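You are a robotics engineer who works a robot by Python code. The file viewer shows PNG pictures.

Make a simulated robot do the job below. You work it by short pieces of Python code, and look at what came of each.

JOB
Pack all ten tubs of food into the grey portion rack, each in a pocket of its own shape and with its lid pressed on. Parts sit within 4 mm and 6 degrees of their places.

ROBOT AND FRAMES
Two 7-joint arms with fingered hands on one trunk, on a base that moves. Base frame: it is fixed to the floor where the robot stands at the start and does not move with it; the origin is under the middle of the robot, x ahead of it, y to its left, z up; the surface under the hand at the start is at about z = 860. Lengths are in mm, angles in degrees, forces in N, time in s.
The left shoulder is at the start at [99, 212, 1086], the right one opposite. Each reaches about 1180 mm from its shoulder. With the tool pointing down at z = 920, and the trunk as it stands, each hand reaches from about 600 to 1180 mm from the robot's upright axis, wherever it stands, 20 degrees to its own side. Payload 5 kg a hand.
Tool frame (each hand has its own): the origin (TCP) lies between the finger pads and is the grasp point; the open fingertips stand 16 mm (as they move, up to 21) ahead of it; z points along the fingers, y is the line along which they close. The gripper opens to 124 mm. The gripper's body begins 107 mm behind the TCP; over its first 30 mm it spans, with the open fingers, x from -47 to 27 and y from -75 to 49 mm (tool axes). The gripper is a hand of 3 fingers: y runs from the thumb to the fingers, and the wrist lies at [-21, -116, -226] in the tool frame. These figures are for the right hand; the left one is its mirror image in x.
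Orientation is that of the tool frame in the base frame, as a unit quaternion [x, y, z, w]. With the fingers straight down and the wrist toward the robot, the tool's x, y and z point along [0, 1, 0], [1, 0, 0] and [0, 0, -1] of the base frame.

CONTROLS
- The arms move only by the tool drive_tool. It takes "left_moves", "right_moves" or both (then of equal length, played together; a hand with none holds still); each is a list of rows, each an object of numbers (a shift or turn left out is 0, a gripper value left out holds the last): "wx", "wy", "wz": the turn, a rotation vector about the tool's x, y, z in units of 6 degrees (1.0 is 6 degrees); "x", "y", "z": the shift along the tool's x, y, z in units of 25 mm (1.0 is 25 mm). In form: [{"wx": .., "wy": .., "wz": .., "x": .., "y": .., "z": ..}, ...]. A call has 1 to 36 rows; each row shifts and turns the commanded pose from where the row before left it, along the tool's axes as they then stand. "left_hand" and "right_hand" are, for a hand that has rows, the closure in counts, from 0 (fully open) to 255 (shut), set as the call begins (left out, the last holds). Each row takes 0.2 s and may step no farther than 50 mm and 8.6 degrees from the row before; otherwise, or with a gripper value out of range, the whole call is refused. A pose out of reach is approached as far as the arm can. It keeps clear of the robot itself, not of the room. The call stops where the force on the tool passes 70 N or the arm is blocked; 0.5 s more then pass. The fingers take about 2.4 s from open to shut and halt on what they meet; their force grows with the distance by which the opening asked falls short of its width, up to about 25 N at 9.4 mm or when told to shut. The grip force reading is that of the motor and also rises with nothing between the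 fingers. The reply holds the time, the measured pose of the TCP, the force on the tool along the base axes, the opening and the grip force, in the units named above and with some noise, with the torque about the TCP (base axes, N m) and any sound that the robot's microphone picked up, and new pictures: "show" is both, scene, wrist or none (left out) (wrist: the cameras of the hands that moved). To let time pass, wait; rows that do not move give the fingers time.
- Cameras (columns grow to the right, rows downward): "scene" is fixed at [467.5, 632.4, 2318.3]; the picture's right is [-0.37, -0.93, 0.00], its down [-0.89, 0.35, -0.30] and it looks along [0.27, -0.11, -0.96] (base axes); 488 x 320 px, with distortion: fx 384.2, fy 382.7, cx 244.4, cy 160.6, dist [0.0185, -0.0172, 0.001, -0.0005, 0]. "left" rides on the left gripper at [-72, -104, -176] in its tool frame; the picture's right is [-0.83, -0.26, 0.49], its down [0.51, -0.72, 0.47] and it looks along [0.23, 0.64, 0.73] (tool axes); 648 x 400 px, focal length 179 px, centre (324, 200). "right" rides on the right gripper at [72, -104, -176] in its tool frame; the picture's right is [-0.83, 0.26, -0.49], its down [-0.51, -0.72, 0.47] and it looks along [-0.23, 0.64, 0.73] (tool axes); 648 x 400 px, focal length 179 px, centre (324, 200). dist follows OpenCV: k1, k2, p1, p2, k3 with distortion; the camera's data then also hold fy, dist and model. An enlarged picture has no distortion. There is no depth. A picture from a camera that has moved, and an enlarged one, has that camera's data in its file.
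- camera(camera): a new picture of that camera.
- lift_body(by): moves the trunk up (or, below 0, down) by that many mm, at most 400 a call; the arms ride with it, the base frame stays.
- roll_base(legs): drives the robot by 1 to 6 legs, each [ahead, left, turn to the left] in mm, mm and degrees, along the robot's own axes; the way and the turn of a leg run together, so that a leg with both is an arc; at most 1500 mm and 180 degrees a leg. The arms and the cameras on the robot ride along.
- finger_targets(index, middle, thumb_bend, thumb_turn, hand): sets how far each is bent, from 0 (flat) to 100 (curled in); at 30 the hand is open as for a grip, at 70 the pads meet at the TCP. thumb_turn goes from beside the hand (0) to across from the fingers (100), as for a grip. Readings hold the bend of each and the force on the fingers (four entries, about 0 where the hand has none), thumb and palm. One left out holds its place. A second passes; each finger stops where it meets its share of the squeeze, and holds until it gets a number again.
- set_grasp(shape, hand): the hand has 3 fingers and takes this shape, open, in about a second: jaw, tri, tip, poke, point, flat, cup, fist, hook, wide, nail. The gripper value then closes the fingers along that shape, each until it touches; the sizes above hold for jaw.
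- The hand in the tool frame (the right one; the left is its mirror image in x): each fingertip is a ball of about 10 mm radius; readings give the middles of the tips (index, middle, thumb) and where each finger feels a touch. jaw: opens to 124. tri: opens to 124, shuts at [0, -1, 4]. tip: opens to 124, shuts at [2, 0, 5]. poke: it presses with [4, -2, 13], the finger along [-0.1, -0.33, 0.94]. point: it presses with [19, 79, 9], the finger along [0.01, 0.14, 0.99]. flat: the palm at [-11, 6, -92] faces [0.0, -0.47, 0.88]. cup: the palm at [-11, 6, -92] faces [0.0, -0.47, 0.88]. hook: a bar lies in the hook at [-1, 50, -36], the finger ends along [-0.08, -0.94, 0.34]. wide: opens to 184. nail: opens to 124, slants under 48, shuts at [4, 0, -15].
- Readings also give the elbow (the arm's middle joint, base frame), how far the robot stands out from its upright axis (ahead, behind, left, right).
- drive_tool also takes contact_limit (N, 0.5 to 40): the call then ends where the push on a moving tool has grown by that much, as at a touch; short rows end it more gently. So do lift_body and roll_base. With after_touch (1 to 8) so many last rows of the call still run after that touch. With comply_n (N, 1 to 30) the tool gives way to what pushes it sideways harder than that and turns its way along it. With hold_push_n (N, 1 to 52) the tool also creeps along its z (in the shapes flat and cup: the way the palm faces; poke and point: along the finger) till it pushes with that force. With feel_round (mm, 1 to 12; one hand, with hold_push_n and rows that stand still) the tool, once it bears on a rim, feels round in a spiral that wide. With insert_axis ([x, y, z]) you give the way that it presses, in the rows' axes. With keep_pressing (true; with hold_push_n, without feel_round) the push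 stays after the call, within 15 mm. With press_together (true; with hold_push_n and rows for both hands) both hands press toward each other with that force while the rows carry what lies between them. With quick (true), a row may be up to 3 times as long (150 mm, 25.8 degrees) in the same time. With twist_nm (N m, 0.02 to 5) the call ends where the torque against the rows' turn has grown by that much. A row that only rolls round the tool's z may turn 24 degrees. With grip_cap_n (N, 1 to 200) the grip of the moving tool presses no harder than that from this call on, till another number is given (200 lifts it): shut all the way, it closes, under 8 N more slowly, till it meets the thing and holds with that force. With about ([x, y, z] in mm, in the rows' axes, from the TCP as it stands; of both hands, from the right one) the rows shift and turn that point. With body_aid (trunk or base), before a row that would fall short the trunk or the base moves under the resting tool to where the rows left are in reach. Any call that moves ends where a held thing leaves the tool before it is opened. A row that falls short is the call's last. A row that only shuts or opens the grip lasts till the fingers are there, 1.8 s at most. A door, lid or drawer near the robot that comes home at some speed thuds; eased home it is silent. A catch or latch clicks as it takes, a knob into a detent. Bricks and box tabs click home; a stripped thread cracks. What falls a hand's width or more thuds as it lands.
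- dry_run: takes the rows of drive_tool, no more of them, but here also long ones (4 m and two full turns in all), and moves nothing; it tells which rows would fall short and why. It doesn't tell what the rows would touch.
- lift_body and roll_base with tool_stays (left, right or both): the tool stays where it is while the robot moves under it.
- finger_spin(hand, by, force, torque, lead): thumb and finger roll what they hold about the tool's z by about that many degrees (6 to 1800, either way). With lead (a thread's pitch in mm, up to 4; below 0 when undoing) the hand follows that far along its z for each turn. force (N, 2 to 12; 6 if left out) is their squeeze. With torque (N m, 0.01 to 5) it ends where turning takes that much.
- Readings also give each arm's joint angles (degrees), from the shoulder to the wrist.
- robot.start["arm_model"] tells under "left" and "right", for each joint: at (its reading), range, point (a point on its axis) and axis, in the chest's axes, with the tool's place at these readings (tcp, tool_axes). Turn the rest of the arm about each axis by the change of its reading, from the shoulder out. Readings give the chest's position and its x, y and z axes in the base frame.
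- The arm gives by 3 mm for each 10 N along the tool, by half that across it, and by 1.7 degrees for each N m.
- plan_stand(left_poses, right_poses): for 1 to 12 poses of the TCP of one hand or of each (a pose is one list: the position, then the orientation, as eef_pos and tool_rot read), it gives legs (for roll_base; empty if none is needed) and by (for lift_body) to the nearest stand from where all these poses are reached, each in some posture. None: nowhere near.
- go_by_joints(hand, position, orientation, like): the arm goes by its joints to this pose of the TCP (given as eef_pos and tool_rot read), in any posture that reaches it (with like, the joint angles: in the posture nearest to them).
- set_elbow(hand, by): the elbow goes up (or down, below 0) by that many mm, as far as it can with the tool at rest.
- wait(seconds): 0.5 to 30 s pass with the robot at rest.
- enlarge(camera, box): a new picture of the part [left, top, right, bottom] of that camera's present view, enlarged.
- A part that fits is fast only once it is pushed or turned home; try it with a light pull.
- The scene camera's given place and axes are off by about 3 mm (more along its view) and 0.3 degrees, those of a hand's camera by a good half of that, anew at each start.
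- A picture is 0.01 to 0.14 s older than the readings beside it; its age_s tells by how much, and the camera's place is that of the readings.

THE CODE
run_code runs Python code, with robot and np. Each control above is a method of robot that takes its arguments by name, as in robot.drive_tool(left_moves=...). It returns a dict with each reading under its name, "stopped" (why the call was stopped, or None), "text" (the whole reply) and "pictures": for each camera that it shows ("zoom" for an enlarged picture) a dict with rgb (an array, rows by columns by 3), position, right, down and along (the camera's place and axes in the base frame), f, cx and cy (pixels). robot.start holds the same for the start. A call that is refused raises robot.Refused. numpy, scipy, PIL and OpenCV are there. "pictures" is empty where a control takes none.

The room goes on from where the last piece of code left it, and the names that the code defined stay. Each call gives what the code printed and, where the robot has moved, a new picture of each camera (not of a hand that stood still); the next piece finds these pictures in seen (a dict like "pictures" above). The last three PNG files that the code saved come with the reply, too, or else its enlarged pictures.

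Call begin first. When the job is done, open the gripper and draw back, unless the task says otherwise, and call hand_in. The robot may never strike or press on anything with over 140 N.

Request:
begin()

```text
The code runs in /workdir/runs/start0.
clock: 0.0
left_eef_pos: [438.7, 677.7, 1123.4]
left_tool_rot: [0.707, 0.708, 0.0, -0.001]
left_contact_force: [0.0, 0.2, -0.4]
left_torque: [0.02, 0.01, 0.0]
left_grip_width: 123.5
left_grip_force: 0.0
left_shape: jaw
left_bend: [30.0, 30.0, 30.0, 97.0]
left_finger forces: [0.1, 0.0, 0.0, 0.0, 0.1, 0.0]
left_fingertips: [[-9.4, 71.0, 4.5], [16.2, 71.5, 5.2], [-0.3, -71.9, 1.6]]
left_joint angles: [23.8, 72.5, 69.5, 108.5, 84.8, -111.2, 2.2]
left_elbow: [84.3, 680.4, 975.7]
right_eef_pos: [688.8, 75.4, 1111.5]
right_tool_rot: [0.708, 0.707, 0.001, 0.0]
right_contact_force: [0.1, 0.3, -0.5]
right_torque: [0.01, 0.03, -0.02]
right_grip_width: 123.8
right_grip_force: 0.0
right_shape: jaw
right_bend: [30.0, 30.0, 30.0, 97.0]
right_finger forces: [0.0, 0.0, 0.0, 0.0, 0.0, 0.0]
right_fingertips: [[8.8, 71.1, 3.7], [-15.4, 72.1, 5.2], [0.6, -72.0, 2.0]]
right_joint angles: [127.3, 17.8, -58.9, 108.1, 60.4, -115.2, 74.0]
right_elbow: [565.2, -331.1, 1116.5]
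trunk travel left (down, up): [-275.0, 288.0]
robot x, y, heading: [0.9, -2.4, -0.1]
stands out: [785.0, 297.0, 780.0, 412.0]
chest position: [83.4, 0.1, 1098.0]
chest axes: [[0.8074, 0.0, -0.59], [0.0, 1.0, 0.0], [0.59, 0.0, 0.8074]]
at 0 s; pictures: scene, right, left
```

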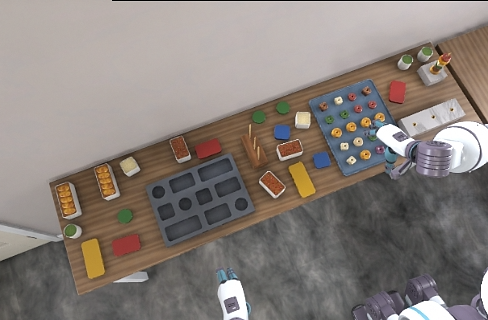

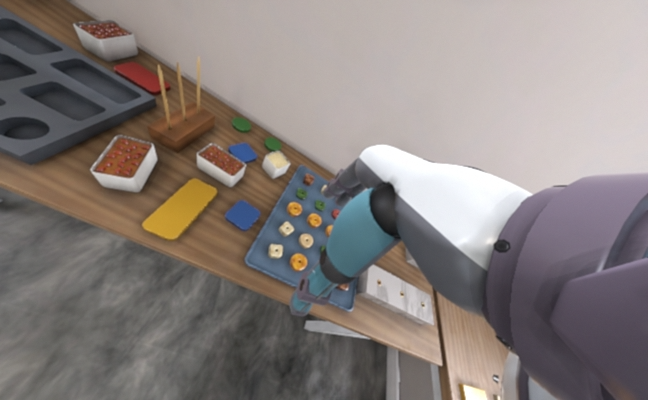

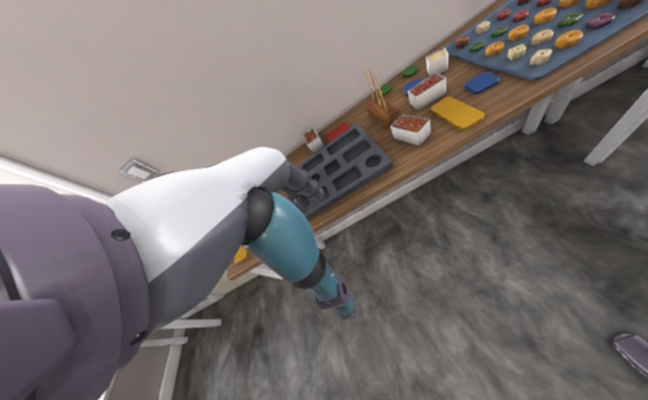

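```python
import numpy as np, cv2
from PIL import Image
print(robot.start.keys())
for k,v in robot.start['pictures'].items():
    print(k,{a:(b if a!='rgb' else b.shape) for a,b in v.items()})
Z={}
for i,box in enumerate([[40,140,190,300],[130,120,280,260],[230,80,380,210]]):
    r=robot.enlarge(camera='scene',box=box)
    Z[i]=r['pictures']['zoom']
    print({a:(b if a!='rgb' else b.shape) for a,b in Z[i].items()})
```

```text
dict_keys(['stopped', 'text', 'clock', 'left_eef_pos', 'left_tool_rot', 'left_contact_force', 'left_torque', 'left_grip_width', 'left_grip_force', 'left_shape', 'left_bend', 'left_finger forces', 'left_fingertips', 'left_joint angles', 'left_elbow', 'right_eef_pos', 'right_tool_rot', 'right_contact_force', 'right_torque', 'right_grip_width', 'right_grip_force', 'right_shape', 'right_bend', 'right_finger forces', 'right_fingertips', 'right_joint angles', 'right_elbow', 'trunk travel left (down, up)', 'robot x, y, heading', 'stands out', 'chest position', 'chest axes', 'pictures', 'arm_model'])
scene {'position': array([ 467.5,  632.4, 2318.3]), 'right': array([-0.3683, -0.9297,  0.    ]), 'down': array([-0.8883,  0.3518, -0.2953]), 'along': array([ 0.2745, -0.1087, -0.9554]), 'f': 384.2, 'cx': 244.4, 'cy': 160.6, 'fy': 382.7, 'dist': array([ 0.0185, -0.0172,  0.001 , -0.0005,  0.    ]), 'model': 'radial', 'age_s': 0.045, 'rgb': (320, 488, 3)}
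right {'position': array([ 584.9,  148.5, 1288. ]), 'right': array([ 0.261 , -0.8297,  0.4936]), 'down': array([-0.7219, -0.5072, -0.4709]), 'along': array([ 0.641 , -0.2335, -0.7313]), 'f': 179.1, 'cx': 324.0, 'cy': 200.0, 'age_s': 0.039, 'rgb': (400, 648, 3)}
left {'position': array([ 334.4,  604.5, 1298.9]), 'right': array([-0.2615, -0.8303, -0.4921]), 'down': array([-0.7218,  0.5067, -0.4715]), 'along': array([ 0.6409,  0.2319, -0.7318]), 'f': 179.1, 'cx': 324.0, 'cy': 200.0, 'age_s': 0.048, 'rgb': (400, 648, 3)}
{'position': array([ 467.5,  632.4, 2318.3]), 'right': array([-0.3683, -0.9297,  0.    ]), 'down': array([-0.8883,  0.3518, -0.2953]), 'along': array([ 0.2745, -0.1087, -0.9554]), 'f': 770.7, 'cx': 490.1, 'cy': 41.3, 'age_s': 0.045, 'rgb': (321, 488, 3)}
{'position': array([ 467.5,  632.4, 2318.3]), 'right': array([-0.3683, -0.9297,  0.    ]), 'down': array([-0.8883,  0.3518, -0.2953]), 'along': array([ 0.2745, -0.1087, -0.9554]), 'f': 878.8, 'cx': 333.7, 'cy': 93.2, 'age_s': 0.045, 'rgb': (321, 488, 3)}
{'position': array([ 467.5,  632.4, 2318.3]), 'right': array([-0.3683, -0.9297,  0.    ]), 'down': array([-0.8883,  0.3518, -0.2953]), 'along': array([ 0.2745, -0.1087, -0.9554]), 'f': 946.0, 'cx': 94.9, 'cy': 199.0, 'age_s': 0.045, 'rgb': (321, 488, 3)}
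at 0 s; pictures: 002_zoom.png, 003_zoom.png, 004_zoom.png
```

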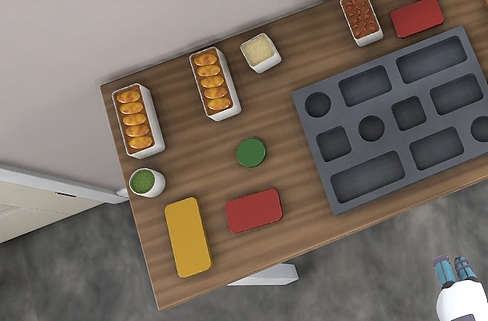

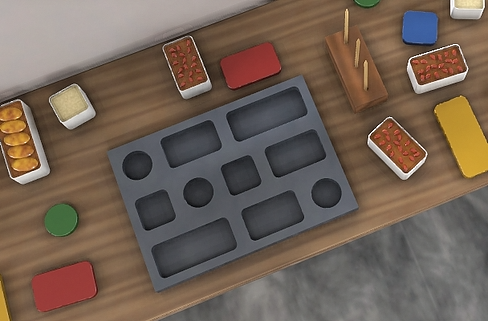

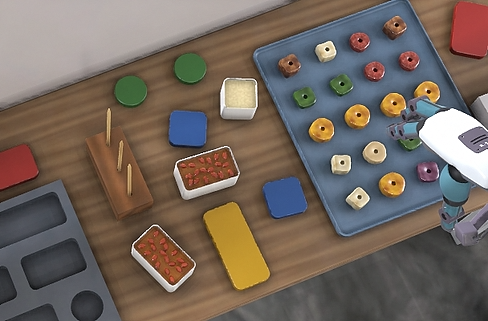

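```python
r=robot.enlarge(camera='scene',box=[360,30,480,150]); Z[3]=r['pictures']['zoom']
def proj(c,P):
    P=np.asarray(P,float); d=P-c['position']
    x=d@c['right']; y=d@c['down']; z=d@c['along']
    x=x/z; y=y/z
    if 'dist' in c:
        k1,k2,p1,p2,k3=c['dist']; r2=x*x+y*y; g=1+k1*r2+k2*r2**2+k3*r2**3
        x,y=x*g+2*p1*x*y+p2*(r2+2*x*x), y*g+p1*(r2+2*y*y)+2*p2*x*y
    return np.stack([c['f']*x+c['cx'], c.get('fy',c['f'])*y+c['cy']],-1)
def ray(c,u,v):
    if 'dist' in c:
        K=np.array([[c['f'],0,c['cx']],[0,c['fy'],c['cy']],[0,0,1]])
        x,y=cv2.undistortPoints(np.array([[[u,v]]],float),K,np.array(c['dist']))[0,0]
    else:
        x=(u-c['cx'])/c['f']; y=(v-c['cy'])/c['f']
    d=c['along']+x*c['right']+y*c['down']
    return d/np.linalg.norm(d)
def unproj(c,u,v,z):
    d=ray(c,u,v); t=(z-c['position'][2])/d[2]
    return c['position']+t*d
def ortho(c,x0,x1,y0,y1,z,s=1.0,grid=50):
    # image: up=+x, left=+y ; s px per mm
    H=int((x1-x0)*s); W=int((y1-y0)*s)
    X=x1-(np.arange(H)+0.5)/s; Y=y1-(np.arange(W)+0.5)/s
    XX,YY=np.meshgrid(X,Y,indexing='ij')
    P=np.stack([XX,YY,np.full_like(XX,z)],-1)
    uv=proj(c,P).astype(np.float32)
    im=cv2.remap(c['rgb'],uv[...,0],uv[...,1],cv2.INTER_CUBIC)
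    if grid:
        im=im.copy()
        for x in range(int(np.ceil(x0/grid))*grid,int(x1)+1,grid):
            rr=int((x1-x)*s); cv2.line(im,(0,rr),(6,rr),(255,255,0),1); cv2.putText(im,str(x),(8,rr+4),cv2.FONT_HERSHEY_SIMPLEX,0.35,(255,255,0),1)
            for y in range(int(np.ceil(y0/grid))*grid,int(y1)+1,grid):
                cv2.circle(im,(int((y1-y)*s),rr),1,(0,255,255),-1)
        for y in range(int(np.ceil(y0/grid))*grid,int(y1)+1,grid):
            cc=int((y1-y)*s); cv2.line(im,(cc,0),(cc,6),(255,255,0),1); cv2.putText(im,str(y),(cc-12,18),cv2.FONT_HERSHEY_SIMPLEX,0.35,(255,255,0),1)
    return im
def save(im,name): Image.fromarray(im).save(name)
sc=robot.start['pictures']['scene']
save(ortho(sc,500,1300,-400,1400,860,0.8,100),'top.png')
save(Z[3]['rgb'],'z3.png')
print(robot.start['arm_model'])
```

```text
{'left': {'at': [23.76, 72.51, 69.55, 108.47, 84.76, -111.22, 2.17], 'range': [[-66.0, 170.0], [-23.0, 147.0], [-147.0, 147.0], [2.0, 144.0], [-164.0, 164.0], [-115.0, 115.0], [-172.0, 172.0]], 'point': [[20.0, 127.9, 0.0], [20.0, 211.7, 0.0], [37.4, 348.6, -39.5], [76.5, 678.1, -97.2], [69.3, 708.8, 45.2], [46.4, 698.3, 344.4], [99.0, 698.3, 328.5]], 'axis': [[0.0, -1.0, 0.0], [0.9152, 0.0, 0.4029], [-0.1211, -0.9538, 0.2751], [0.9918, -0.105, 0.0725], [0.0765, 0.0352, -0.9964], [-0.0111, -0.9993, -0.0361], [-0.9571, 0.0001, 0.2897]], 'slides': [False, False, False, False, False, False, False], 'tcp': [272.9, 676.9, 230.7], 'tool_axes': [[0.0001, 1.0, -0.0002], [0.8074, 0.0, 0.59], [0.59, -0.0002, -0.8074]]}, 'right': {'at': [127.34, 17.81, -58.92, 108.08, 60.4, -115.16, 74.01], 'range': [[-66.0, 170.0], [-23.0, 147.0], [-147.0, 147.0], [2.0, 144.0], [-164.0, 164.0], [-115.0, 115.0], [-172.0, 172.0]], 'point': [[20.0, -128.0, 0.0], [20.0, -211.7, 0.0],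 [128.6, -255.6, 82.9], [378.3, -328.8, 296.7], [355.7, -207.2, 373.9], [255.2, 54.1, 482.7], [307.9, 54.1, 466.7]], 'axis': [[0.0, -1.0, 0.0], [0.6066, 0.0, -0.795], [0.7569, -0.3058, 0.5775], [-0.645, -0.4915, 0.5851], [-0.3346, 0.87, 0.362], [0.2787, -0.2756, 0.92], [0.9571, 0.0, -0.2899]], 'slides': [False, False, False, False, False, False, False], 'tcp': [481.8, 75.4, 368.9], 'tool_axes': [[0.0001, 1.0, 0.0001], [0.8075, -0.0001, 0.5899], [0.5899, 0.0001, -0.8075]]}}
at 0 s; pictures: top.png, z3.png
```

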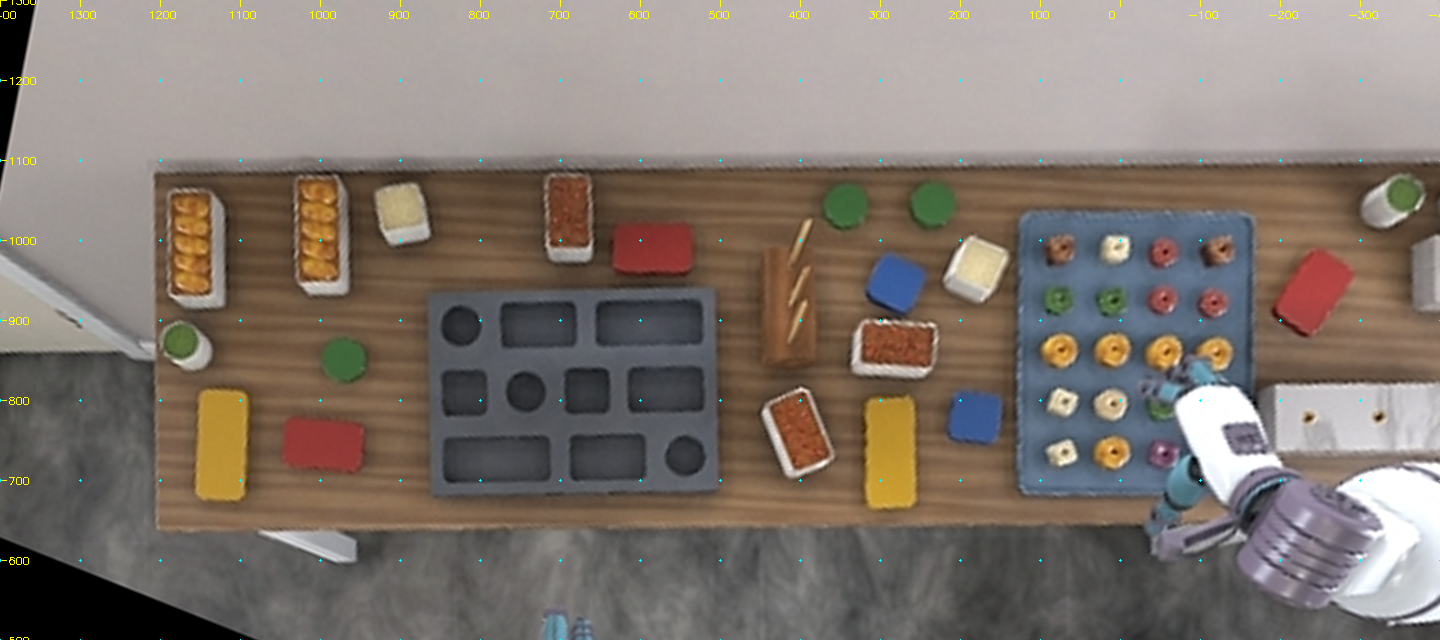

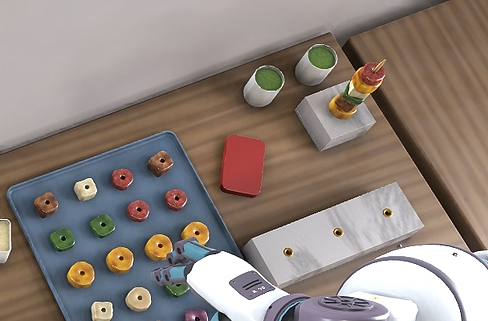

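```python
def zoom(cam,u,v,w,h=None):
    if h is None: h=w*(320/488 if cam=='scene' else 400/648)
    r=robot.enlarge(camera=cam,box=[u-w/2,v-h/2,u+w/2,v+h/2])
    return r['pictures']['zoom']
a=zoom('right',170,180,200); print(a['rgb'].shape,a['f'])
b=zoom('left',440,95,130)
c=zoom('right',80,70,160)
```

```text
(400, 648, 3) 580.2
at 0 s; pictures: 006_zoom.png, 007_zoom.png, 008_zoom.png
```

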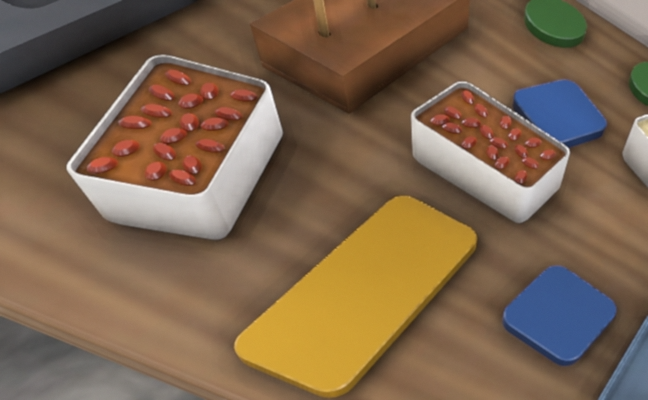

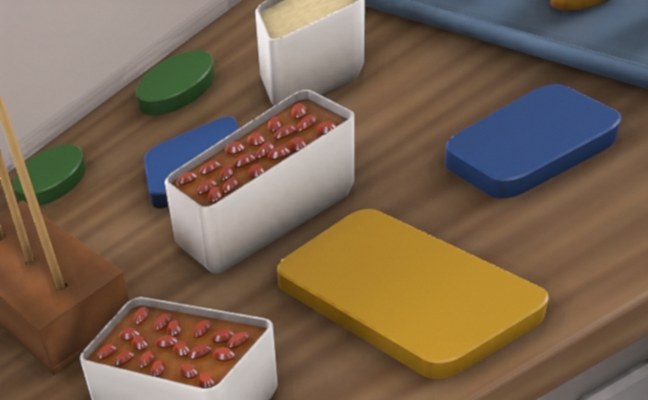

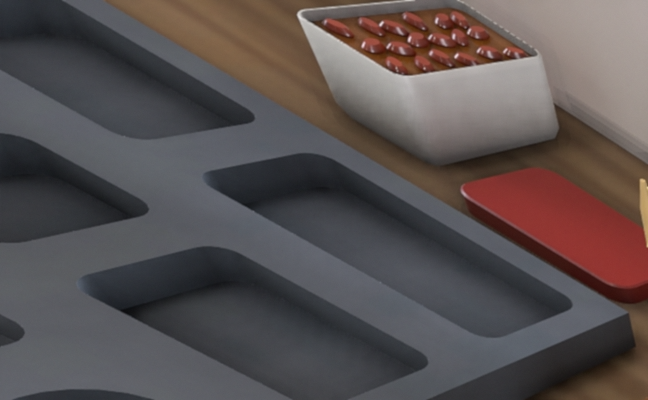

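```python
from scipy.spatial.transform import Rotation as Rot
import pickle
S=dict(robot.start)
def upd(r):
    global S
    for k,v in r.items():
        if k not in('pictures',): S[k]=v
    return r
def pose(h): return np.array(S[h+'_eef_pos'],float), Rot.from_quat(S[h+'_tool_rot'])
for i in range(4):
    r=upd(robot.wait(seconds=0.5)); print(r['left_eef_pos'],r['left_tool_rot'],r['right_eef_pos'],r['robot x, y, heading'],r['left_contact_force'])
print(r['text'])
SV=[]
for y in range(1140,-500,-180):
    for x in (760,980):
        u,v=proj(sc,[x,y,870])
        u=np.clip(u,41,488-41)
        SV.append(zoom('scene',u,v,81))
print(len(SV),SV[0]['f'])
def mosaic(views,x0,x1,y0,y1,z,s):
    H=int((x1-x0)*s); W=int((y1-y0)*s)
    X=x1-(np.arange(H)+0.5)/s; Y=y1-(np.arange(W)+0.5)/s
    XX,YY=np.meshgrid(X,Y,indexing='ij'); P=np.stack([XX,YY,np.full_like(XX,z)],-1)
    out=np.zeros((H,W,3),np.uint8); best=np.full((H,W),-1e9)
    for c in views:
        uv=proj(c,P).astype(np.float32); h,w=c['rgb'].shape[:2]
        m=np.minimum(np.minimum(uv[...,0],w-1-uv[...,0]),np.minimum(uv[...,1],h-1-uv[...,1]))
        im=cv2.remap(c['rgb'],uv[...,0],uv[...,1],cv2.INTER_CUBIC)
        k=(m>best)&(m>0); out[k]=im[k]; best[k]=m[k]
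    return out
save(mosaic(SV,620,1120,480,1240,875,1.8),'a.png')
save(mosaic(SV,620,1120,-200,560,875,1.8),'b.png')
save(mosaic(SV,620,1120,-560,0,875,1.8),'c.png')
```

```text
[438.7, 677.7, 1123.5] [0.707, 0.708, 0.0, -0.001] [688.9, 75.3, 1111.4] [0.9, -2.4, -0.1] [-0.3, 0.0, 0.1]
[438.7, 677.7, 1123.4] [0.707, 0.708, 0.0, -0.001] [688.8, 75.4, 1111.5] [0.9, -2.4, -0.1] [-0.3, 0.1, 0.5]
[438.7, 677.7, 1123.4] [0.707, 0.708, 0.0, -0.001] [688.8, 75.4, 1111.5] [0.9, -2.4, -0.1] [-0.3, 0.7, 0.1]
[438.7, 677.7, 1123.4] [0.707, 0.708, 0.0, -0.001] [688.8, 75.4, 1111.5] [0.9, -2.4, -0.1] [0.3, 0.2, 0.0]
clock: 2.0
left_eef_pos: [438.7, 677.7, 1123.4]
left_tool_rot: [0.707, 0.708, 0.0, -0.001]
left_contact_force: [0.3, 0.2, 0.0]
left_mean force: [-0.12, -0.01, 0.3]
left_torque: [-0.01, 0.0, -0.01]
left_grip_width: 123.5
left_grip_force: 0.0
left_shape: jaw
left_bend: [30.0, 30.0, 30.0, 97.0]
left_finger forces: [0.0, 0.0, 0.1, 0.0, 0.0, 0.1]
left_fingertips: [[-9.4, 71.0, 4.5], [16.2, 71.5, 5.2], [-0.3, -71.9, 1.6]]
left_joint angles: [23.8, 72.5, 69.5, 108.5, 84.8, -111.2, 2.2]
left_elbow: [84.3, 680.4, 975.7]
right_eef_pos: [688.8, 75.4, 1111.5]
right_tool_rot: [0.708, 0.707, 0.001, 0.0]
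right_contact_force: [-0.2, -0.4, 0.0]
right_mean force: [-0.18, 0.02, -0.46]
right_torque: [-0.01, -0.01, -0.02]
right_grip_width: 123.7
right_grip_force: 0.1
right_shape: jaw
right_bend: [30.0, 30.0, 30.0, 97.0]
right_finger forces: [0.0, 0.0, 0.0, 0.1, 0.0, 0.1]
right_fingertips: [[8.8, 71.1, 3.7], [-15.4, 72.1, 5.2], [0.6, -72.0, 2.0]]
right_joint angles: [127.3, 17.8, -58.9, 108.1, 60.4, -115.2, 74.0]
right_elbow: [565.2, -331.1, 1116.5]
trunk travel left (down, up): [-275.0, 288.0]
robot x, y, heading: [0.9, -2.4, -0.1]
stands out: [785.0, 297.0, 780.0, 412.0]
chest position: [83.4, 0.1, 1098.0]
chest axes: [[0.8074, 0.0, -0.59], [0.0, 1.0, 0.0], [0.59, 0.0, 0.8074]]
20 2314.3
at 2 s; pictures: scene, a.png, b.png, c.png
```

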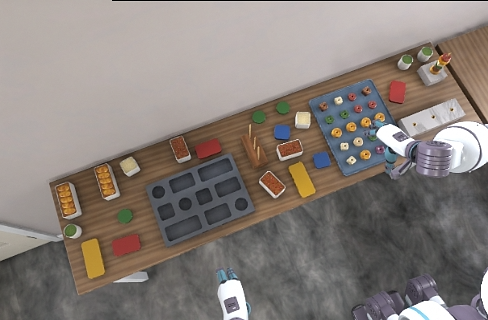

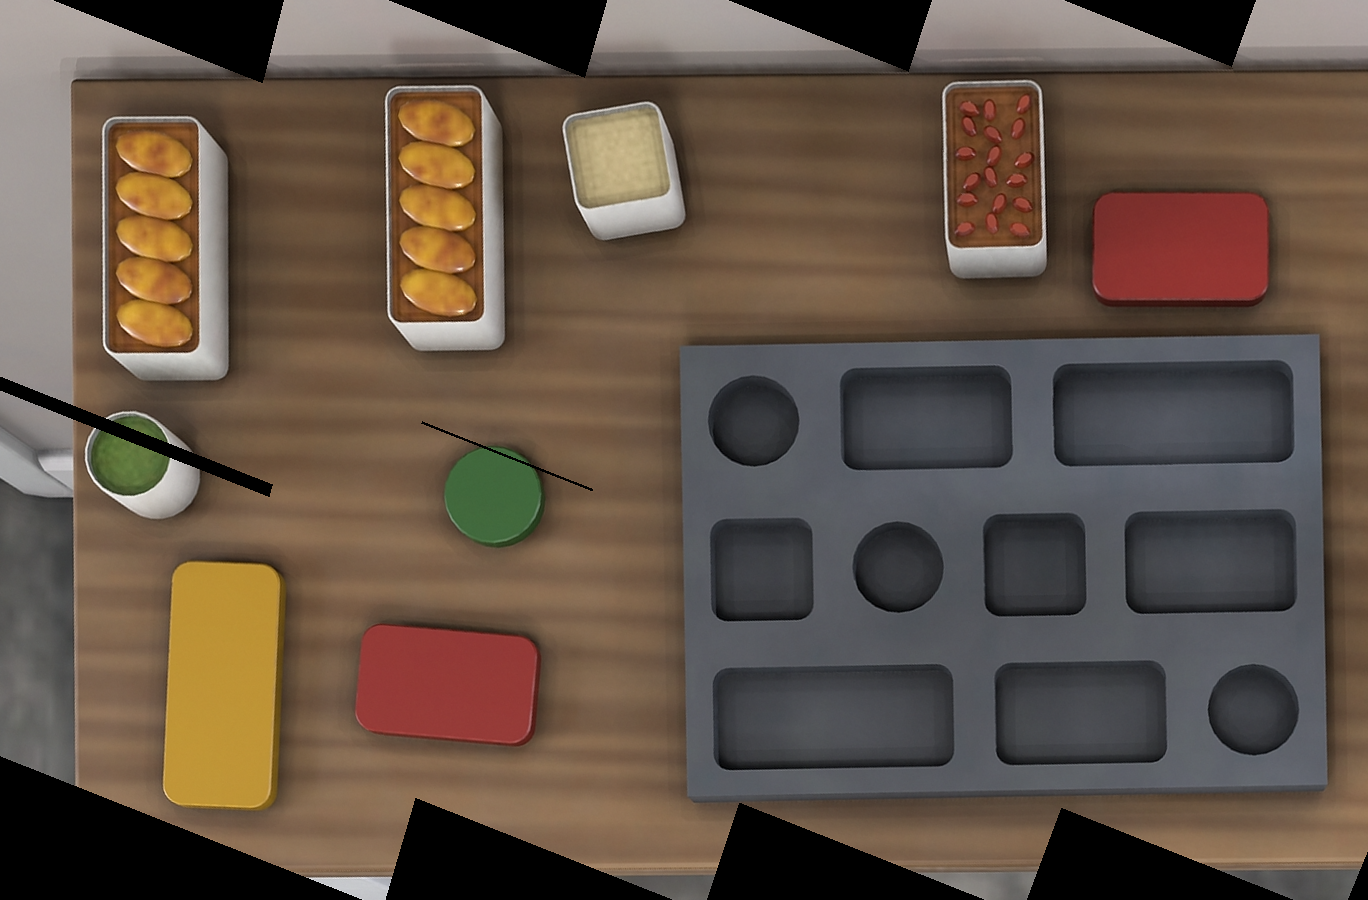

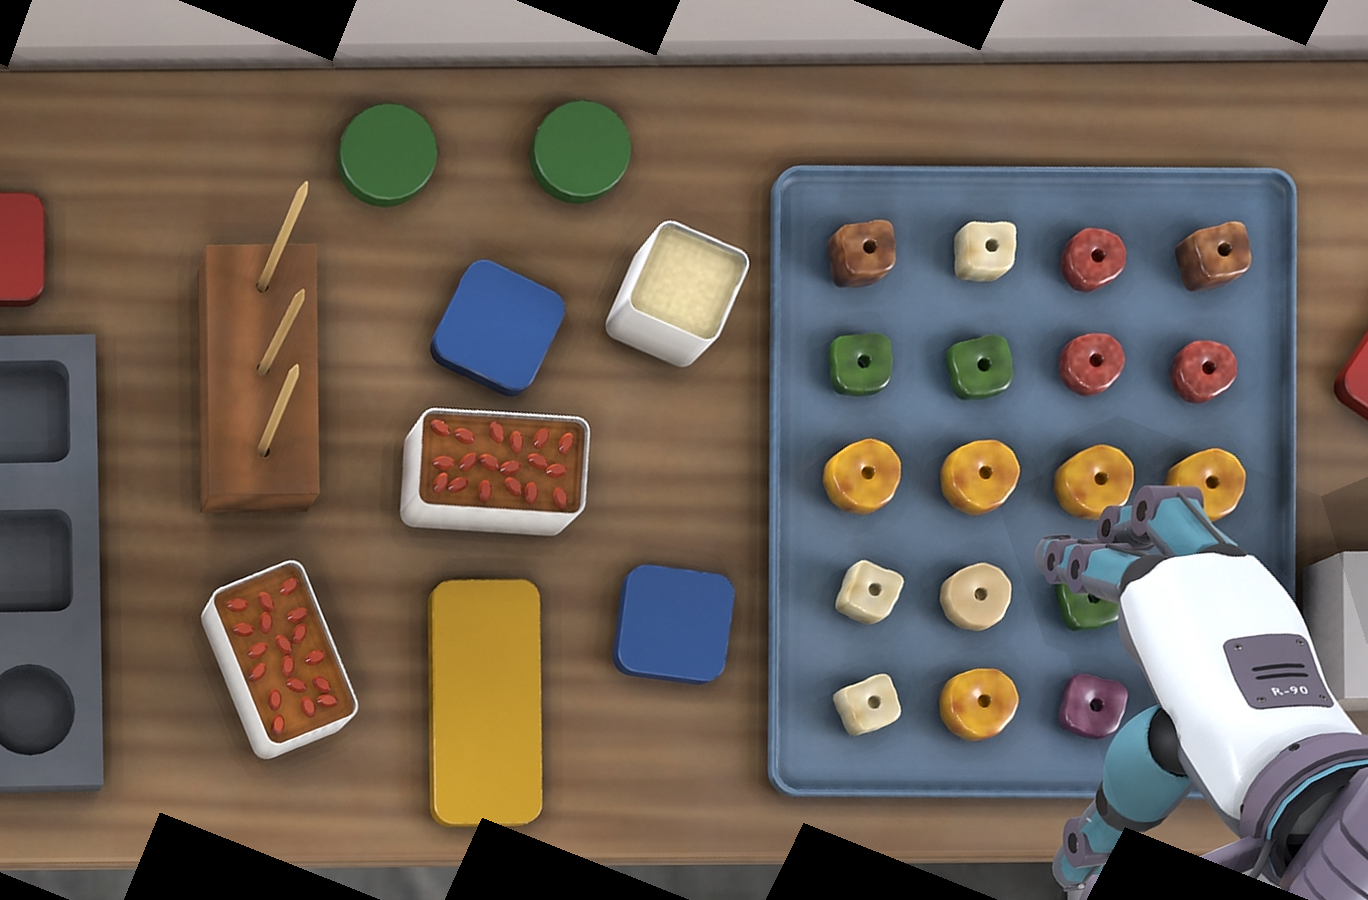

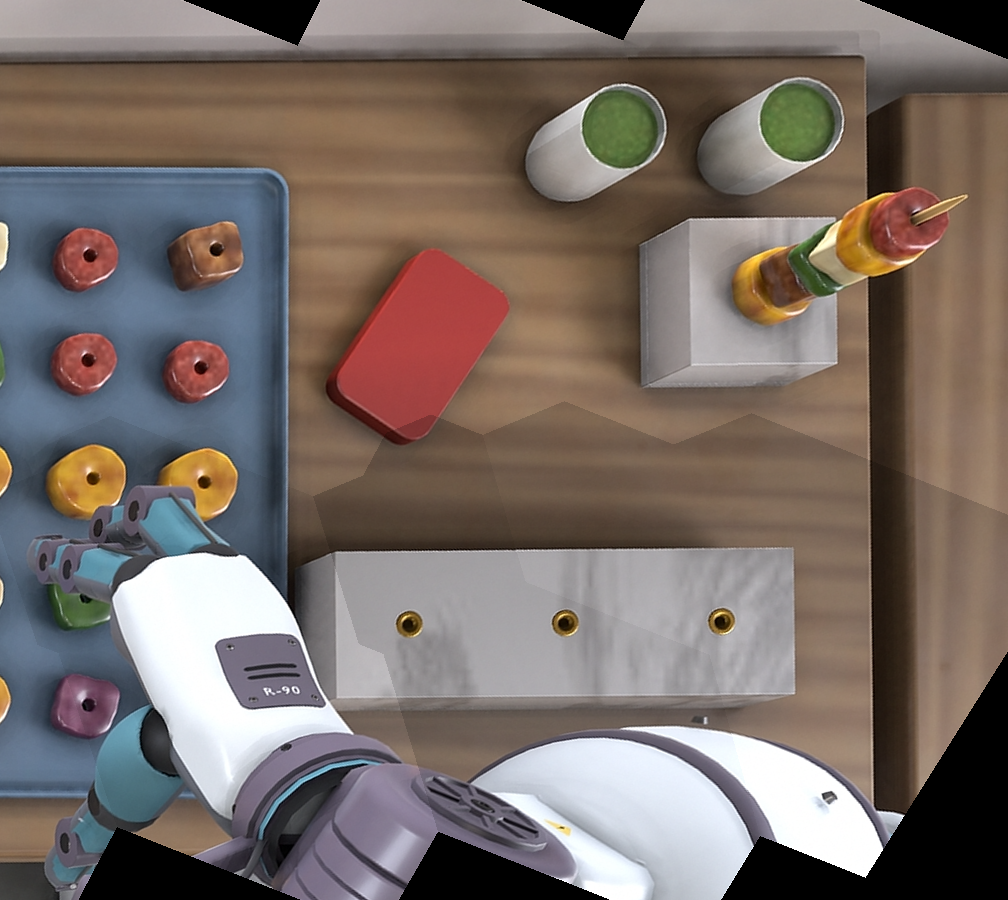

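```python
RD=Rot.from_matrix(np.array([[0,1,0],[1,0,0],[0,0,-1.]]).T)
def Rz(a): return Rot.from_euler('z',a,degrees=True)
def Rdown(yaw,pitch=0,roll=0):
    # yaw about base z; pitch about tool x; roll about tool y
    return Rz(yaw)*RD*Rot.from_euler('xy',[pitch,roll],degrees=True)
def mkrows(p0,R0,wps,step=30,rstep=6):
    rows=[]
    for (p1,R1) in wps:
        p1=np.array(p1,float)
        rv=(R0.inv()*R1).as_rotvec(degrees=True)
        n=int(max(1,np.ceil(np.linalg.norm(p1-p0)/step),np.ceil(np.linalg.norm(rv)/rstep)))
        for i in range(n):
            Ri=R0*Rot.from_rotvec(rv*i/n,degrees=True)
            d=Ri.inv().apply((p1-p0)/n)/25; w=rv/n/6
            rows.append(dict(x=d[0],y=d[1],z=d[2],wx=w[0],wy=w[1],wz=w[2]))
        p0,R0=p1,R1
    return [{k:float(v) for k,v in r.items()} for r in rows]
def st(h):
    p,R=pose(h); e=(R*RD.inv()).as_euler('ZYX',degrees=True)
    return f"{h} p={np.round(p,1)} ypr={np.round(e,1)} F={S[h+'_contact_force']} w={S[h+'_grip_width']} gf={S[h+'_grip_force']} stop={S['stopped']}"
def drive(h,rows,**kw):
    if 'hand' in kw: kw[h+'_hand']=kw.pop('hand')
    r=upd(robot.drive_tool(**{h+'_moves':rows},**kw))
    extra=[l for l in r['text'].split('\n') if not any(l.startswith(k) for k in ('clock','left_','right_','trunk travel','robot x','stands out','chest '))]
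    if extra: print('  >>',' | '.join(extra))
    return r
def path(h,wps,step=30,rstep=6,**kw):
    p0,R0=pose(h); W=[]; Rl=R0
    for w in wps:
        Rl=w[1] if w[1] is not None else Rl
        W.append((w[0],Rl))
    rows=mkrows(p0,R0,W,step,rstep)
    for i in range(0,len(rows),36):
        r=drive(h,rows[i:i+36],**kw)
        if r['stopped']: print('STOPPED',r['stopped']); break
    return r
def move(h,p,R=None,**kw): return path(h,[(p,R)],**kw)
def err(h,p,R):
    p0,R0=pose(h); return np.linalg.norm(p0-p),(R0.inv()*R).magnitude()*180/np.pi
def fine(h,p,R,tol=0.25,rtol=0.2,n=3,**kw):
    for i in range(n):
        e=err(h,p,R)
        if e[0]<tol and e[1]<rtol: break
        if e[0]>15 or e[1]>8: raise RuntimeError('far off '+st(h))
        move(h,p,R,**kw)
    return err(h,p,R)
def dry(h,wps,step=40,rstep=8):
    p0,R0=pose(h)
    rows=mkrows(p0,R0,wps,step,rstep)
    if len(rows)>36: rows=mkrows(p0,R0,wps,step*3,rstep*3)
    return robot.dry_run(**{h+'_moves':rows})['text']
r=upd(robot.roll_base(legs=[[0,560,0]]))
print(r['text'])
```

```text
clock: 7.5
left_eef_pos: [441.6, 1234.7, 1123.4]
left_tool_rot: [0.707, 0.707, 0.0, -0.001]
left_contact_force: [-0.1, 0.2, 1.3]
left_torque: [0.01, 0.01, 0.0]
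left_grip_width: 123.5
left_grip_force: 0.1
left_shape: jaw
left_bend: [30.0, 30.0, 30.0, 97.0]
left_finger forces: [0.0, 0.1, 0.0, 0.0, 0.1, 0.1]
left_fingertips: [[-9.4, 71.0, 4.5], [16.2, 71.5, 5.2], [-0.3, -71.9, 1.6]]
left_joint angles: [23.8, 72.5, 69.5, 108.5, 84.8, -111.2, 2.2]
left_elbow: [87.7, 1236.5, 977.5]
right_eef_pos: [689.6, 634.0, 1111.8]
right_tool_rot: [0.708, 0.706, 0.001, 0.0]
right_contact_force: [0.5, 0.6, -0.2]
right_torque: [0.02, 0.04, 0.01]
right_grip_width: 123.7
right_grip_force: 0.0
right_shape: jaw
right_bend: [30.0, 30.0, 30.0, 97.0]
right_finger forces: [0.0, 0.0, 0.0, 0.0, 0.0, 0.1]
right_fingertips: [[8.8, 71.1, 3.7], [-15.4, 72.1, 5.2], [0.6, -72.0, 2.0]]
right_joint angles: [127.4, 17.8, -58.9, 108.1, 60.4, -115.2, 74.0]
right_elbow: [564.9, 228.7, 1113.2]
trunk travel left (down, up): [-275.0, 288.0]
robot x, y, heading: [-1.9, 556.1, -0.1]
stands out: [785.0, 297.0, 780.0, 413.0]
chest position: [83.2, 559.1, 1098.7]
chest axes: [[0.8074, -0.001, -0.59], [0.0017, 1.0, 0.0005], [0.59, -0.0014, 0.8074]]
at 7 s; pictures: scene, right, left
```

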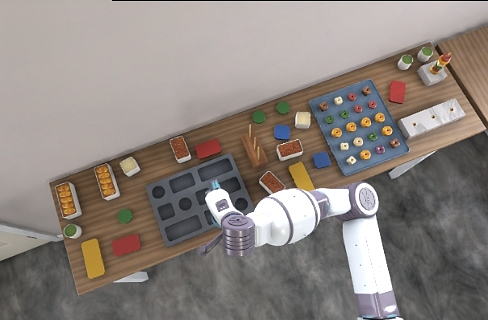

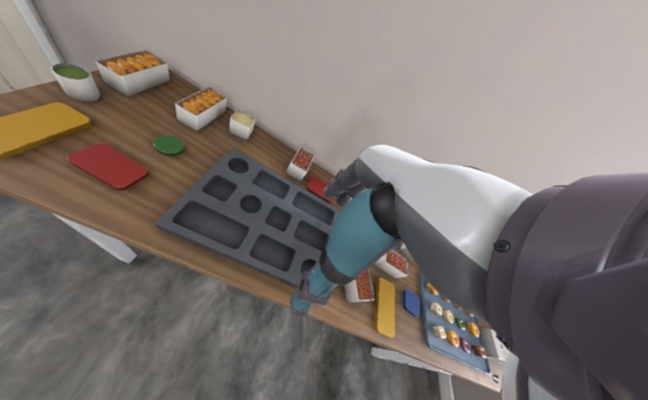

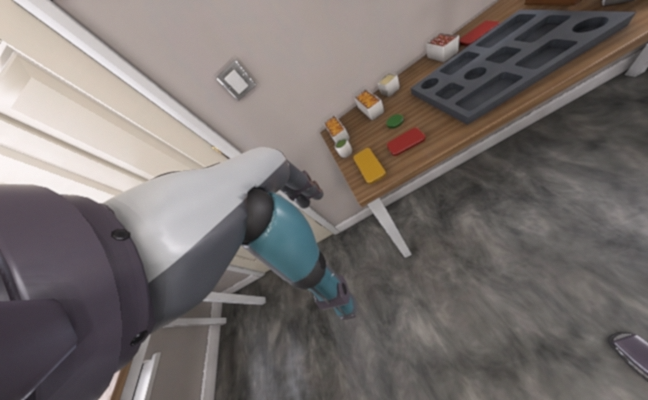

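```python
from scipy.optimize import least_squares
from scipy.ndimage import map_coordinates, gaussian_filter
def rrect(L,W,r,ns=6,nc=4):
    # outline, L along local y, W along local x ; returns pts(N,2), normals(N,2)
    a=W/2-r; b=L/2-r; P=[];N=[]
    t=(np.arange(ns)+0.5)/ns*2-1 if ns else np.array([])
    for q,(sx,sy) in enumerate([(1,1),(-1,1),(-1,-1),(1,-1)]):
        n=np.array([np.cos(q*np.pi/2),np.sin(q*np.pi/2)]); tt=np.array([-n[1],n[0]])
        h,l=(W/2,b) if q%2==0 else (L/2,a)
        for s in t: P.append(n*h+tt*l*s); N.append(n)
        for k in range(nc):
            an=q*np.pi/2+(k+0.5)/nc*np.pi/2; nn=np.array([np.cos(an),np.sin(an)])
            P.append(np.array([sx*a,sy*b])+r*nn); N.append(nn)
    return np.array(P),np.array(N)
def outline(L,W,r,rnd=False,ns=8,nc=3):
    return rrect(W,W,W/2,0,10) if rnd else rrect(L,W,r,ns,nc)
def rot2(a):
    a=np.radians(a); return np.array([[np.cos(a),-np.sin(a)],[np.sin(a),np.cos(a)]])
CAL={'scene':np.zeros(6),'left':np.zeros(6),'right':np.zeros(6)}
def cc(c,cal=None):
    d=CAL[c['cam']] if cal is None else cal
    M=np.stack([c['right'],c['down'],c['along']],1)
    u,s,vt=np.linalg.svd(M); M=u@vt
    M2=M@Rot.from_rotvec(d[3:],degrees=True).as_matrix()
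    o=dict(c); o['position']=c['position']+M@d[:3]; o['right'],o['down'],o['along']=M2.T
    return o
for c in SV: c['cam']='scene'
def prep(c):
    if 'g' not in c: c['g']=gaussian_filter(c['rgb'].astype(np.float32),(0.8,0.8,0))
    return c['g']
def findedges(c,cv,P,T,rng_mm,thr=2.5,chan=None):
    # returns idx, target uv, normals
    uv=proj(cv,P); uv2=proj(cv,P+T*0.5); t=uv2-uv; t/=np.linalg.norm(t,axis=1,keepdims=True)+1e-9
    n=np.stack([t[:,1],-t[:,0]],1)
    dep=(P-cv['position'])@cv['along']
    R=max(3,int(np.ceil(rng_mm*cv['f']/np.median(dep))))
    g=prep(c); h,w=g.shape[:2]
    ok=(dep>20)&(uv[:,0]>R+3)&(uv[:,0]<w-R-4)&(uv[:,1]>R+3)&(uv[:,1]<h-R-4)
    idx=np.where(ok)[0]
    if len(idx)==0: return idx,np.zeros((0,2)),np.zeros((0,2))
    s=np.arange(-R-1,R+1.01,0.5); prof=0
    for o in (-2,-1,0,1,2):
        q=uv[idx,None]+n[idx,None]*s[None,:,None]+o*t[idx,None]-PX
        prof=prof+np.stack([map_coordinates(g[...,k],[q[...,1],q[...,0]],order=1) for k in range(3)],-1)/5
    d=np.linalg.norm(prof[:,2:]-prof[:,:-2],axis=-1); s=s[1:-1]
    wgt=np.exp(-0.5*(s/(R*0.8))**2)
    pk=np.zeros_like(d,bool); pk[:,1:-1]=(d[:,1:-1]>=d[:,:-2])&(d[:,1:-1]>=d[:,2:])
    j=np.argmax(d*wgt*pk,1); j=np.clip(j,1,len(s)-2); ii=np.arange(len(idx))
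    a,b,e=d[ii,j-1],d[ii,j],d[ii,j+1]
    off=s[j]+0.5*np.clip(0.5*(a-e)/(a-2*b+e-1e-9),-1,1)
    k=(b>thr)&pk[ii,j]
    return idx[k],(uv[idx]+n[idx]*off[:,None])[k],n[idx][k]
PX=0.5
def draw(c,pts,col=(255,0,255),sc=1,im=None,cv=None):
    cv=cv or cc(c)
    if im is None: im=cv2.resize(c['rgb'],None,fx=sc,fy=sc,interpolation=cv2.INTER_CUBIC)
    uv=proj(cv,pts)*sc-0.5
    for u,v in uv:
        if abs(u)<5000 and abs(v)<5000: cv2.circle(im,(int(u*16),int(v*16)),16,col,-1,cv2.LINE_AA,4)
    return im
# rack model
pk_px={'Rf':(754,421),'Mf':(926.5,417.5),'Lf':(1173.5,413),'Sl':(762,569.5),'Rm':(898,567),'Sr':(1035,564),'Mm':(1211.5,561),'Ln':(833.5,716.5),'Mn':(1081.5,712.5),'Rn':(1254,709.5)}
RK=dict(x=805.8,y=682.6,yaw=1.0,z=875.,RL=355.5,RW=250.,pw=56.,pS=56.,pM=94.5,pL=133.,pR=50.,pr=8.)
for k,(u,v) in pk_px.items():
    l=rot2(-1.0)@(np.array([1120-v/1.8,1240-u/1.8])-[805.8,682.6]); RK[k+'x'],RK[k+'y']=l
def rackpts(K):
    Ps=[];Ns=[]
    p,n=rrect(K['RL'],K['RW'],0,24,0); Ps.append(p);Ns.append(n)
    for k in pk_px:
        p,n=outline(K['p'+k[0]],K['pR'] if k[0]=='R' else K['pw'],K['pr'],k[0]=='R')
        Ps.append(p+[K[k+'x'],K[k+'y']]);Ns.append(n)
    p=np.vstack(Ps)@rot2(K['yaw']).T+[K['x'],K['y']]; n=np.vstack(Ns)@rot2(K['yaw']).T
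    return np.c_[p,np.full(len(p),K['z'])],np.c_[-n[:,1],n[:,0],np.zeros(len(p))]
def fitgen(K,free,ptsfun,views,rngs=(3,2,1.2,0.8),freecal=(),sel=None,verbose=True,prior=None,thr=2.5):
    K=dict(K); cal={k:v.copy() for k,v in CAL.items()}
    for rng in rngs:
        obs=[]
        P,T=ptsfun(K)
        for c in views:
            cv=cc(c,cal[c['cam']])
            s=np.arange(len(P)) if sel is None else np.where(sel(K,c,cv,P,T))[0]
            if len(s)==0: continue
            i,q,n=findedges(c,cv,P[s],T[s],rng,thr)
            if len(i): obs.append((c,s[i],q,n,((P[s[i]]-cv['position'])@cv['along'])/cv['f']))
        def unpack(x):
            K2=dict(K); K2.update(zip(free,x[:len(free)])); c2=dict(cal)
            for j,nm in enumerate(freecal): c2[nm]=x[len(free)+6*j:len(free)+6*j+6]
            return K2,c2
        def res(x,split=False):
            K2,c2=unpack(x); P,_=ptsfun(K2); out=[]
            for c,i,q,n,m in obs: out.append(((proj(cc(c,c2[c['cam']]),P[i])-q)*n).sum(1)*m)
            if split: return out
            for nm in freecal: out.append(c2[nm]*np.array([.1,.1,.1,1,1,1])*0.5)
            if prior:
                out.append(np.array([(K2[k]-v[0])*v[1] for k,v in prior.items()]))
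            return np.concatenate(out)
        x0=np.concatenate([[K[k] for k in free]]+[cal[nm] for nm in freecal])
        sol=least_squares(res,x0,loss='soft_l1' if rng>1.5 else 'cauchy',f_scale=max(0.2,rng/5),max_nfev=15)
        K,cal=unpack(sol.x)
    rr=res(sol.x,True); al=np.concatenate(rr)
    if verbose: print('n',len(al),'med|r|',np.round(np.median(abs(al)),3),'per view',[(len(a),round(float(np.median(abs(a))),2)) for a in rr] if len(rr)<40 else '')
    return K,cal
fr=['yaw','RL','RW','pw','pS','pM','pL','pR','pr','x','y']+[k+a for k in pk_px for a in 'xy']
RK,_=fitgen(RK,fr,rackpts,SV[:9])
print({k:round(v,2) for k,v in RK.items()})
save(np.vstack([np.hstack([draw(SV[i],rackpts(RK)[0]) for i in p]) for p in ((4,6),(5,7))]),'a.png')
```

```text
n 824 med|r| 0.047 per view [(50, 0.11), (28, 0.05), (231, 0.04), (97, 0.07), (257, 0.04), (69, 0.06), (92, 0.03)]
{'x': np.float64(805.51), 'y': np.float64(682.32), 'yaw': np.float64(1.03), 'z': 875.0, 'RL': np.float64(355.58), 'RW': np.float64(250.24), 'pw': np.float64(56.81), 'pS': np.float64(56.67), 'pM': np.float64(95.05), 'pL': np.float64(133.6), 'pR': np.float64(50.41), 'pr': np.float64(9.53), 'Rfx': np.float64(82.69), 'Rfy': np.float64(137.32), 'Mfx': np.float64(82.67), 'Mfy': np.float64(41.39), 'Lfx': np.float64(82.78), 'Lfy': np.float64(-95.94), 'Slx': np.float64(0.04), 'Sly': np.float64(134.32), 'Rmx': np.float64(0.04), 'Rmy': np.float64(58.53), 'Srx': np.float64(0.02), 'Sry': np.float64(-17.36), 'Mmx': np.float64(0.01), 'Mmy': np.float64(-115.13), 'Lnx': np.float64(-82.66), 'Lny': np.float64(95.96), 'Mnx': np.float64(-82.69), 'Mny': np.float64(-41.51), 'Rnx': np.float64(-82.72), 'Rny': np.float64(-137.39)}
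at 7 s; pictures: a.png
```

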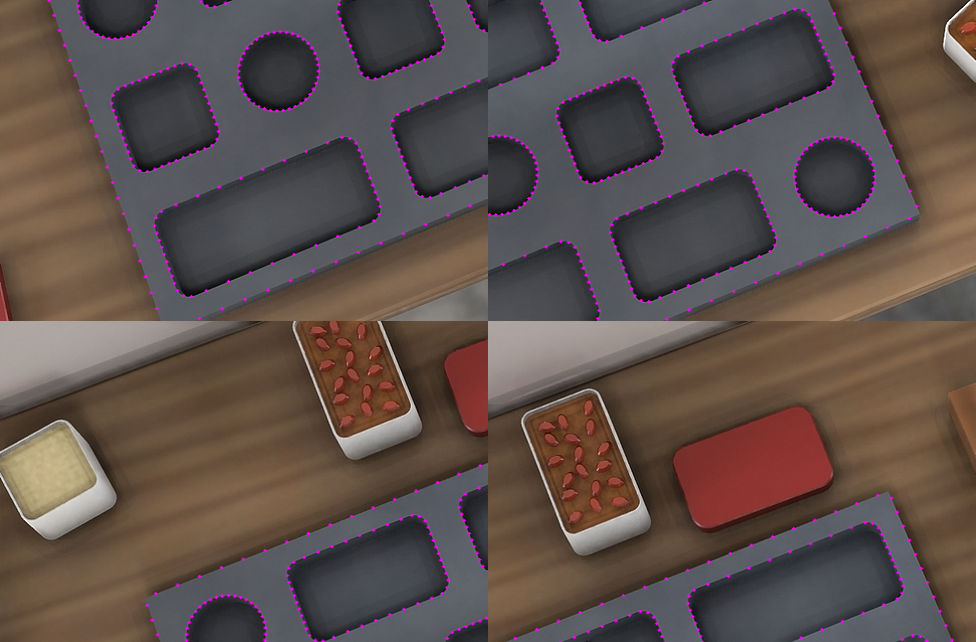

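```python
print(dry('right',[([760,560,1080],Rdown(0)),([800,650,1000],Rdown(30)),([780,600,980],Rdown(-20)),([820,700,1000],Rdown(90))]))
print(dry('left',[([700,1100,1100],Rdown(0)),([800,950,1000],Rdown(-30)),([850,950,1000],Rdown(-90))]))
```

```text
every row is in reach
right fingertips at the last pose, as now bent (base frame): [[811.0, 770.0, 995.0], [836.0, 771.0, 994.0], [820.0, 627.0, 997.0]]
every row is in reach
left fingertips at the last pose, as now bent (base frame): [[840.0, 879.0, 997.0], [865.0, 879.0, 996.0], [849.0, 1022.0, 999.0]]
at 7 s; pictures: scene
```

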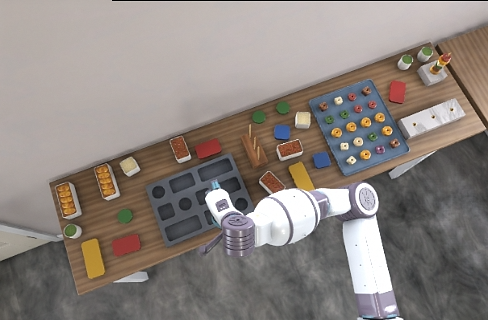

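```python
MOUNT={}
for h in('left','right'):
    c=robot.start['pictures'][h]; p=np.array(robot.start[h+'_eef_pos']); R=Rot.from_quat(robot.start[h+'_tool_rot'])
    MOUNT[h]=(R.inv().apply(c['position']-p),R.inv().apply(np.stack([c['right'],c['down'],c['along']])))
def camnow(cam):
    if cam=='scene': return dict(sc,cam='scene')
    p,R=pose(cam); a=R.apply(MOUNT[cam][1])
    return dict(position=p+R.apply(MOUNT[cam][0]),right=a[0],down=a[1],along=a[2],f=179.1,cx=324.,cy=200.,cam=cam)
def look(cam,pts,margin=12,maxzoom=6):
    c=cc(camnow(cam)); pts=np.atleast_2d(np.array(pts,float))
    W,H=(488,320) if cam=='scene' else (648,400)
    dep=(pts-c['position'])@c['along']
    if dep.min()<20: return None
    uv=proj(c,pts); m=margin*c['f']/dep.min()
    lo=uv.min(0)-m; hi=uv.max(0)+m
    lo=np.maximum(lo,0); hi=np.minimum(hi,[W,H])
    if (hi-lo).min()<3: return None
    w=min(W,max(hi[0]-lo[0],(hi[1]-lo[1])*W/H,W/maxzoom)); hh=w*H/W
    u=np.clip((lo[0]+hi[0])/2,w/2,W-w/2); v=np.clip((lo[1]+hi[1])/2,hh/2,H-hh/2)
    z=robot.enlarge(camera=cam,box=[float(max(0,u-w/2)),float(max(0,v-hh/2)),float(min(W,u+w/2)),float(min(H,v+hh/2))])['pictures']['zoom']
    z['cam']=cam; z['box']=(u-w/2,v-hh/2,w,hh)
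    if cam!='scene': z['tcp']=pose(cam)
    return z
def rackviews(cam):
    out=[]
    for dy in(-120,0,120):
        for dx in(-62,62):
            z=look(cam,[[RK['x']+dx+a,RK['y']+dy+b,RK['z']] for a in(-62,62) for b in(-60,60)],5)
            if z is not None: out.append(z)
    return out
def armclear(h):
    p,R=pose(h); w=p+R.apply([-21 if h=='right' else 21,-116,-226]); e=np.array(S[h+'_elbow'])
    t=np.linspace(0,1,20)[:,None]; seg=np.vstack([e+(w-e)*t,w+(p-w)*t])
    tips=np.array([[866,416,1030],[911,416,1030],[956,416,1045],[950,-430,1080]])
    return round(np.linalg.norm(seg[:,None]-tips[None],axis=-1).min()),e,S[h+'_joint angles']
RV=[]
for p,R in [([760,560,1080],Rdown(0)),([790,620,1000],Rdown(25))]:
    move('right',p,R); print(st('right'),err('right',p,R),armclear('right'))
    robot.wait(seconds=0.5)
    RV.append(rackviews('right'))
def sheet(views,ptsf=None,ncol=2,sc=1):
    ims=[]
    for c in views:
        im=cv2.resize(c['rgb'],None,fx=sc,fy=sc,interpolation=cv2.INTER_CUBIC if sc>1 else cv2.INTER_AREA)
        if ptsf is not None: im=draw(c,ptsf(c) if callable(ptsf) else ptsf,sc=sc,im=im)
        o=np.zeros((int(400*sc),int(648*sc),3),np.uint8); o[:im.shape[0],:im.shape[1]]=im[:o.shape[0],:o.shape[1]]; ims.append(o)
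    while len(ims)%ncol: ims.append(np.zeros_like(ims[0]))
    return np.vstack([np.hstack(ims[i:i+ncol]) for i in range(0,len(ims),ncol)])
save(sheet(RV[1],rackpts(RK)[0]),'a.png')
```

```text
>> right joints allow a turn about the tool's z of: [140.0, -210.0]
right p=[ 760.9  560.2 1081.3] ypr=[-0.2 -0.1  0.1] F=[0.2, -0.1, -0.5] w=123.7 gf=0.1 stop=None (np.float64(1.5937377450508785), 0.19850818081257604) (186, array([ 523.1,  140.5, 1157.6]), [132.6, 29.8, -72.1, 105.1, 65.3, -98.1, 69.3])
  >> right joints allow a turn about the tool's z of: [160.0, -180.0]
right p=[790.5 618.  998.2] ypr=[25.1  0.5 -0.2] F=[0.4, 0.6, 0.2] w=123.7 gf=0.0 stop=None (np.float64(2.736786436680772), 0.5878558430963943) (211, array([ 537.6,  156.9, 1096. ]), [124.6, 27.3, -72.5, 100.2, 65.5, -81.6, 45.8])
at 12 s; pictures: scene, right, a.png
```

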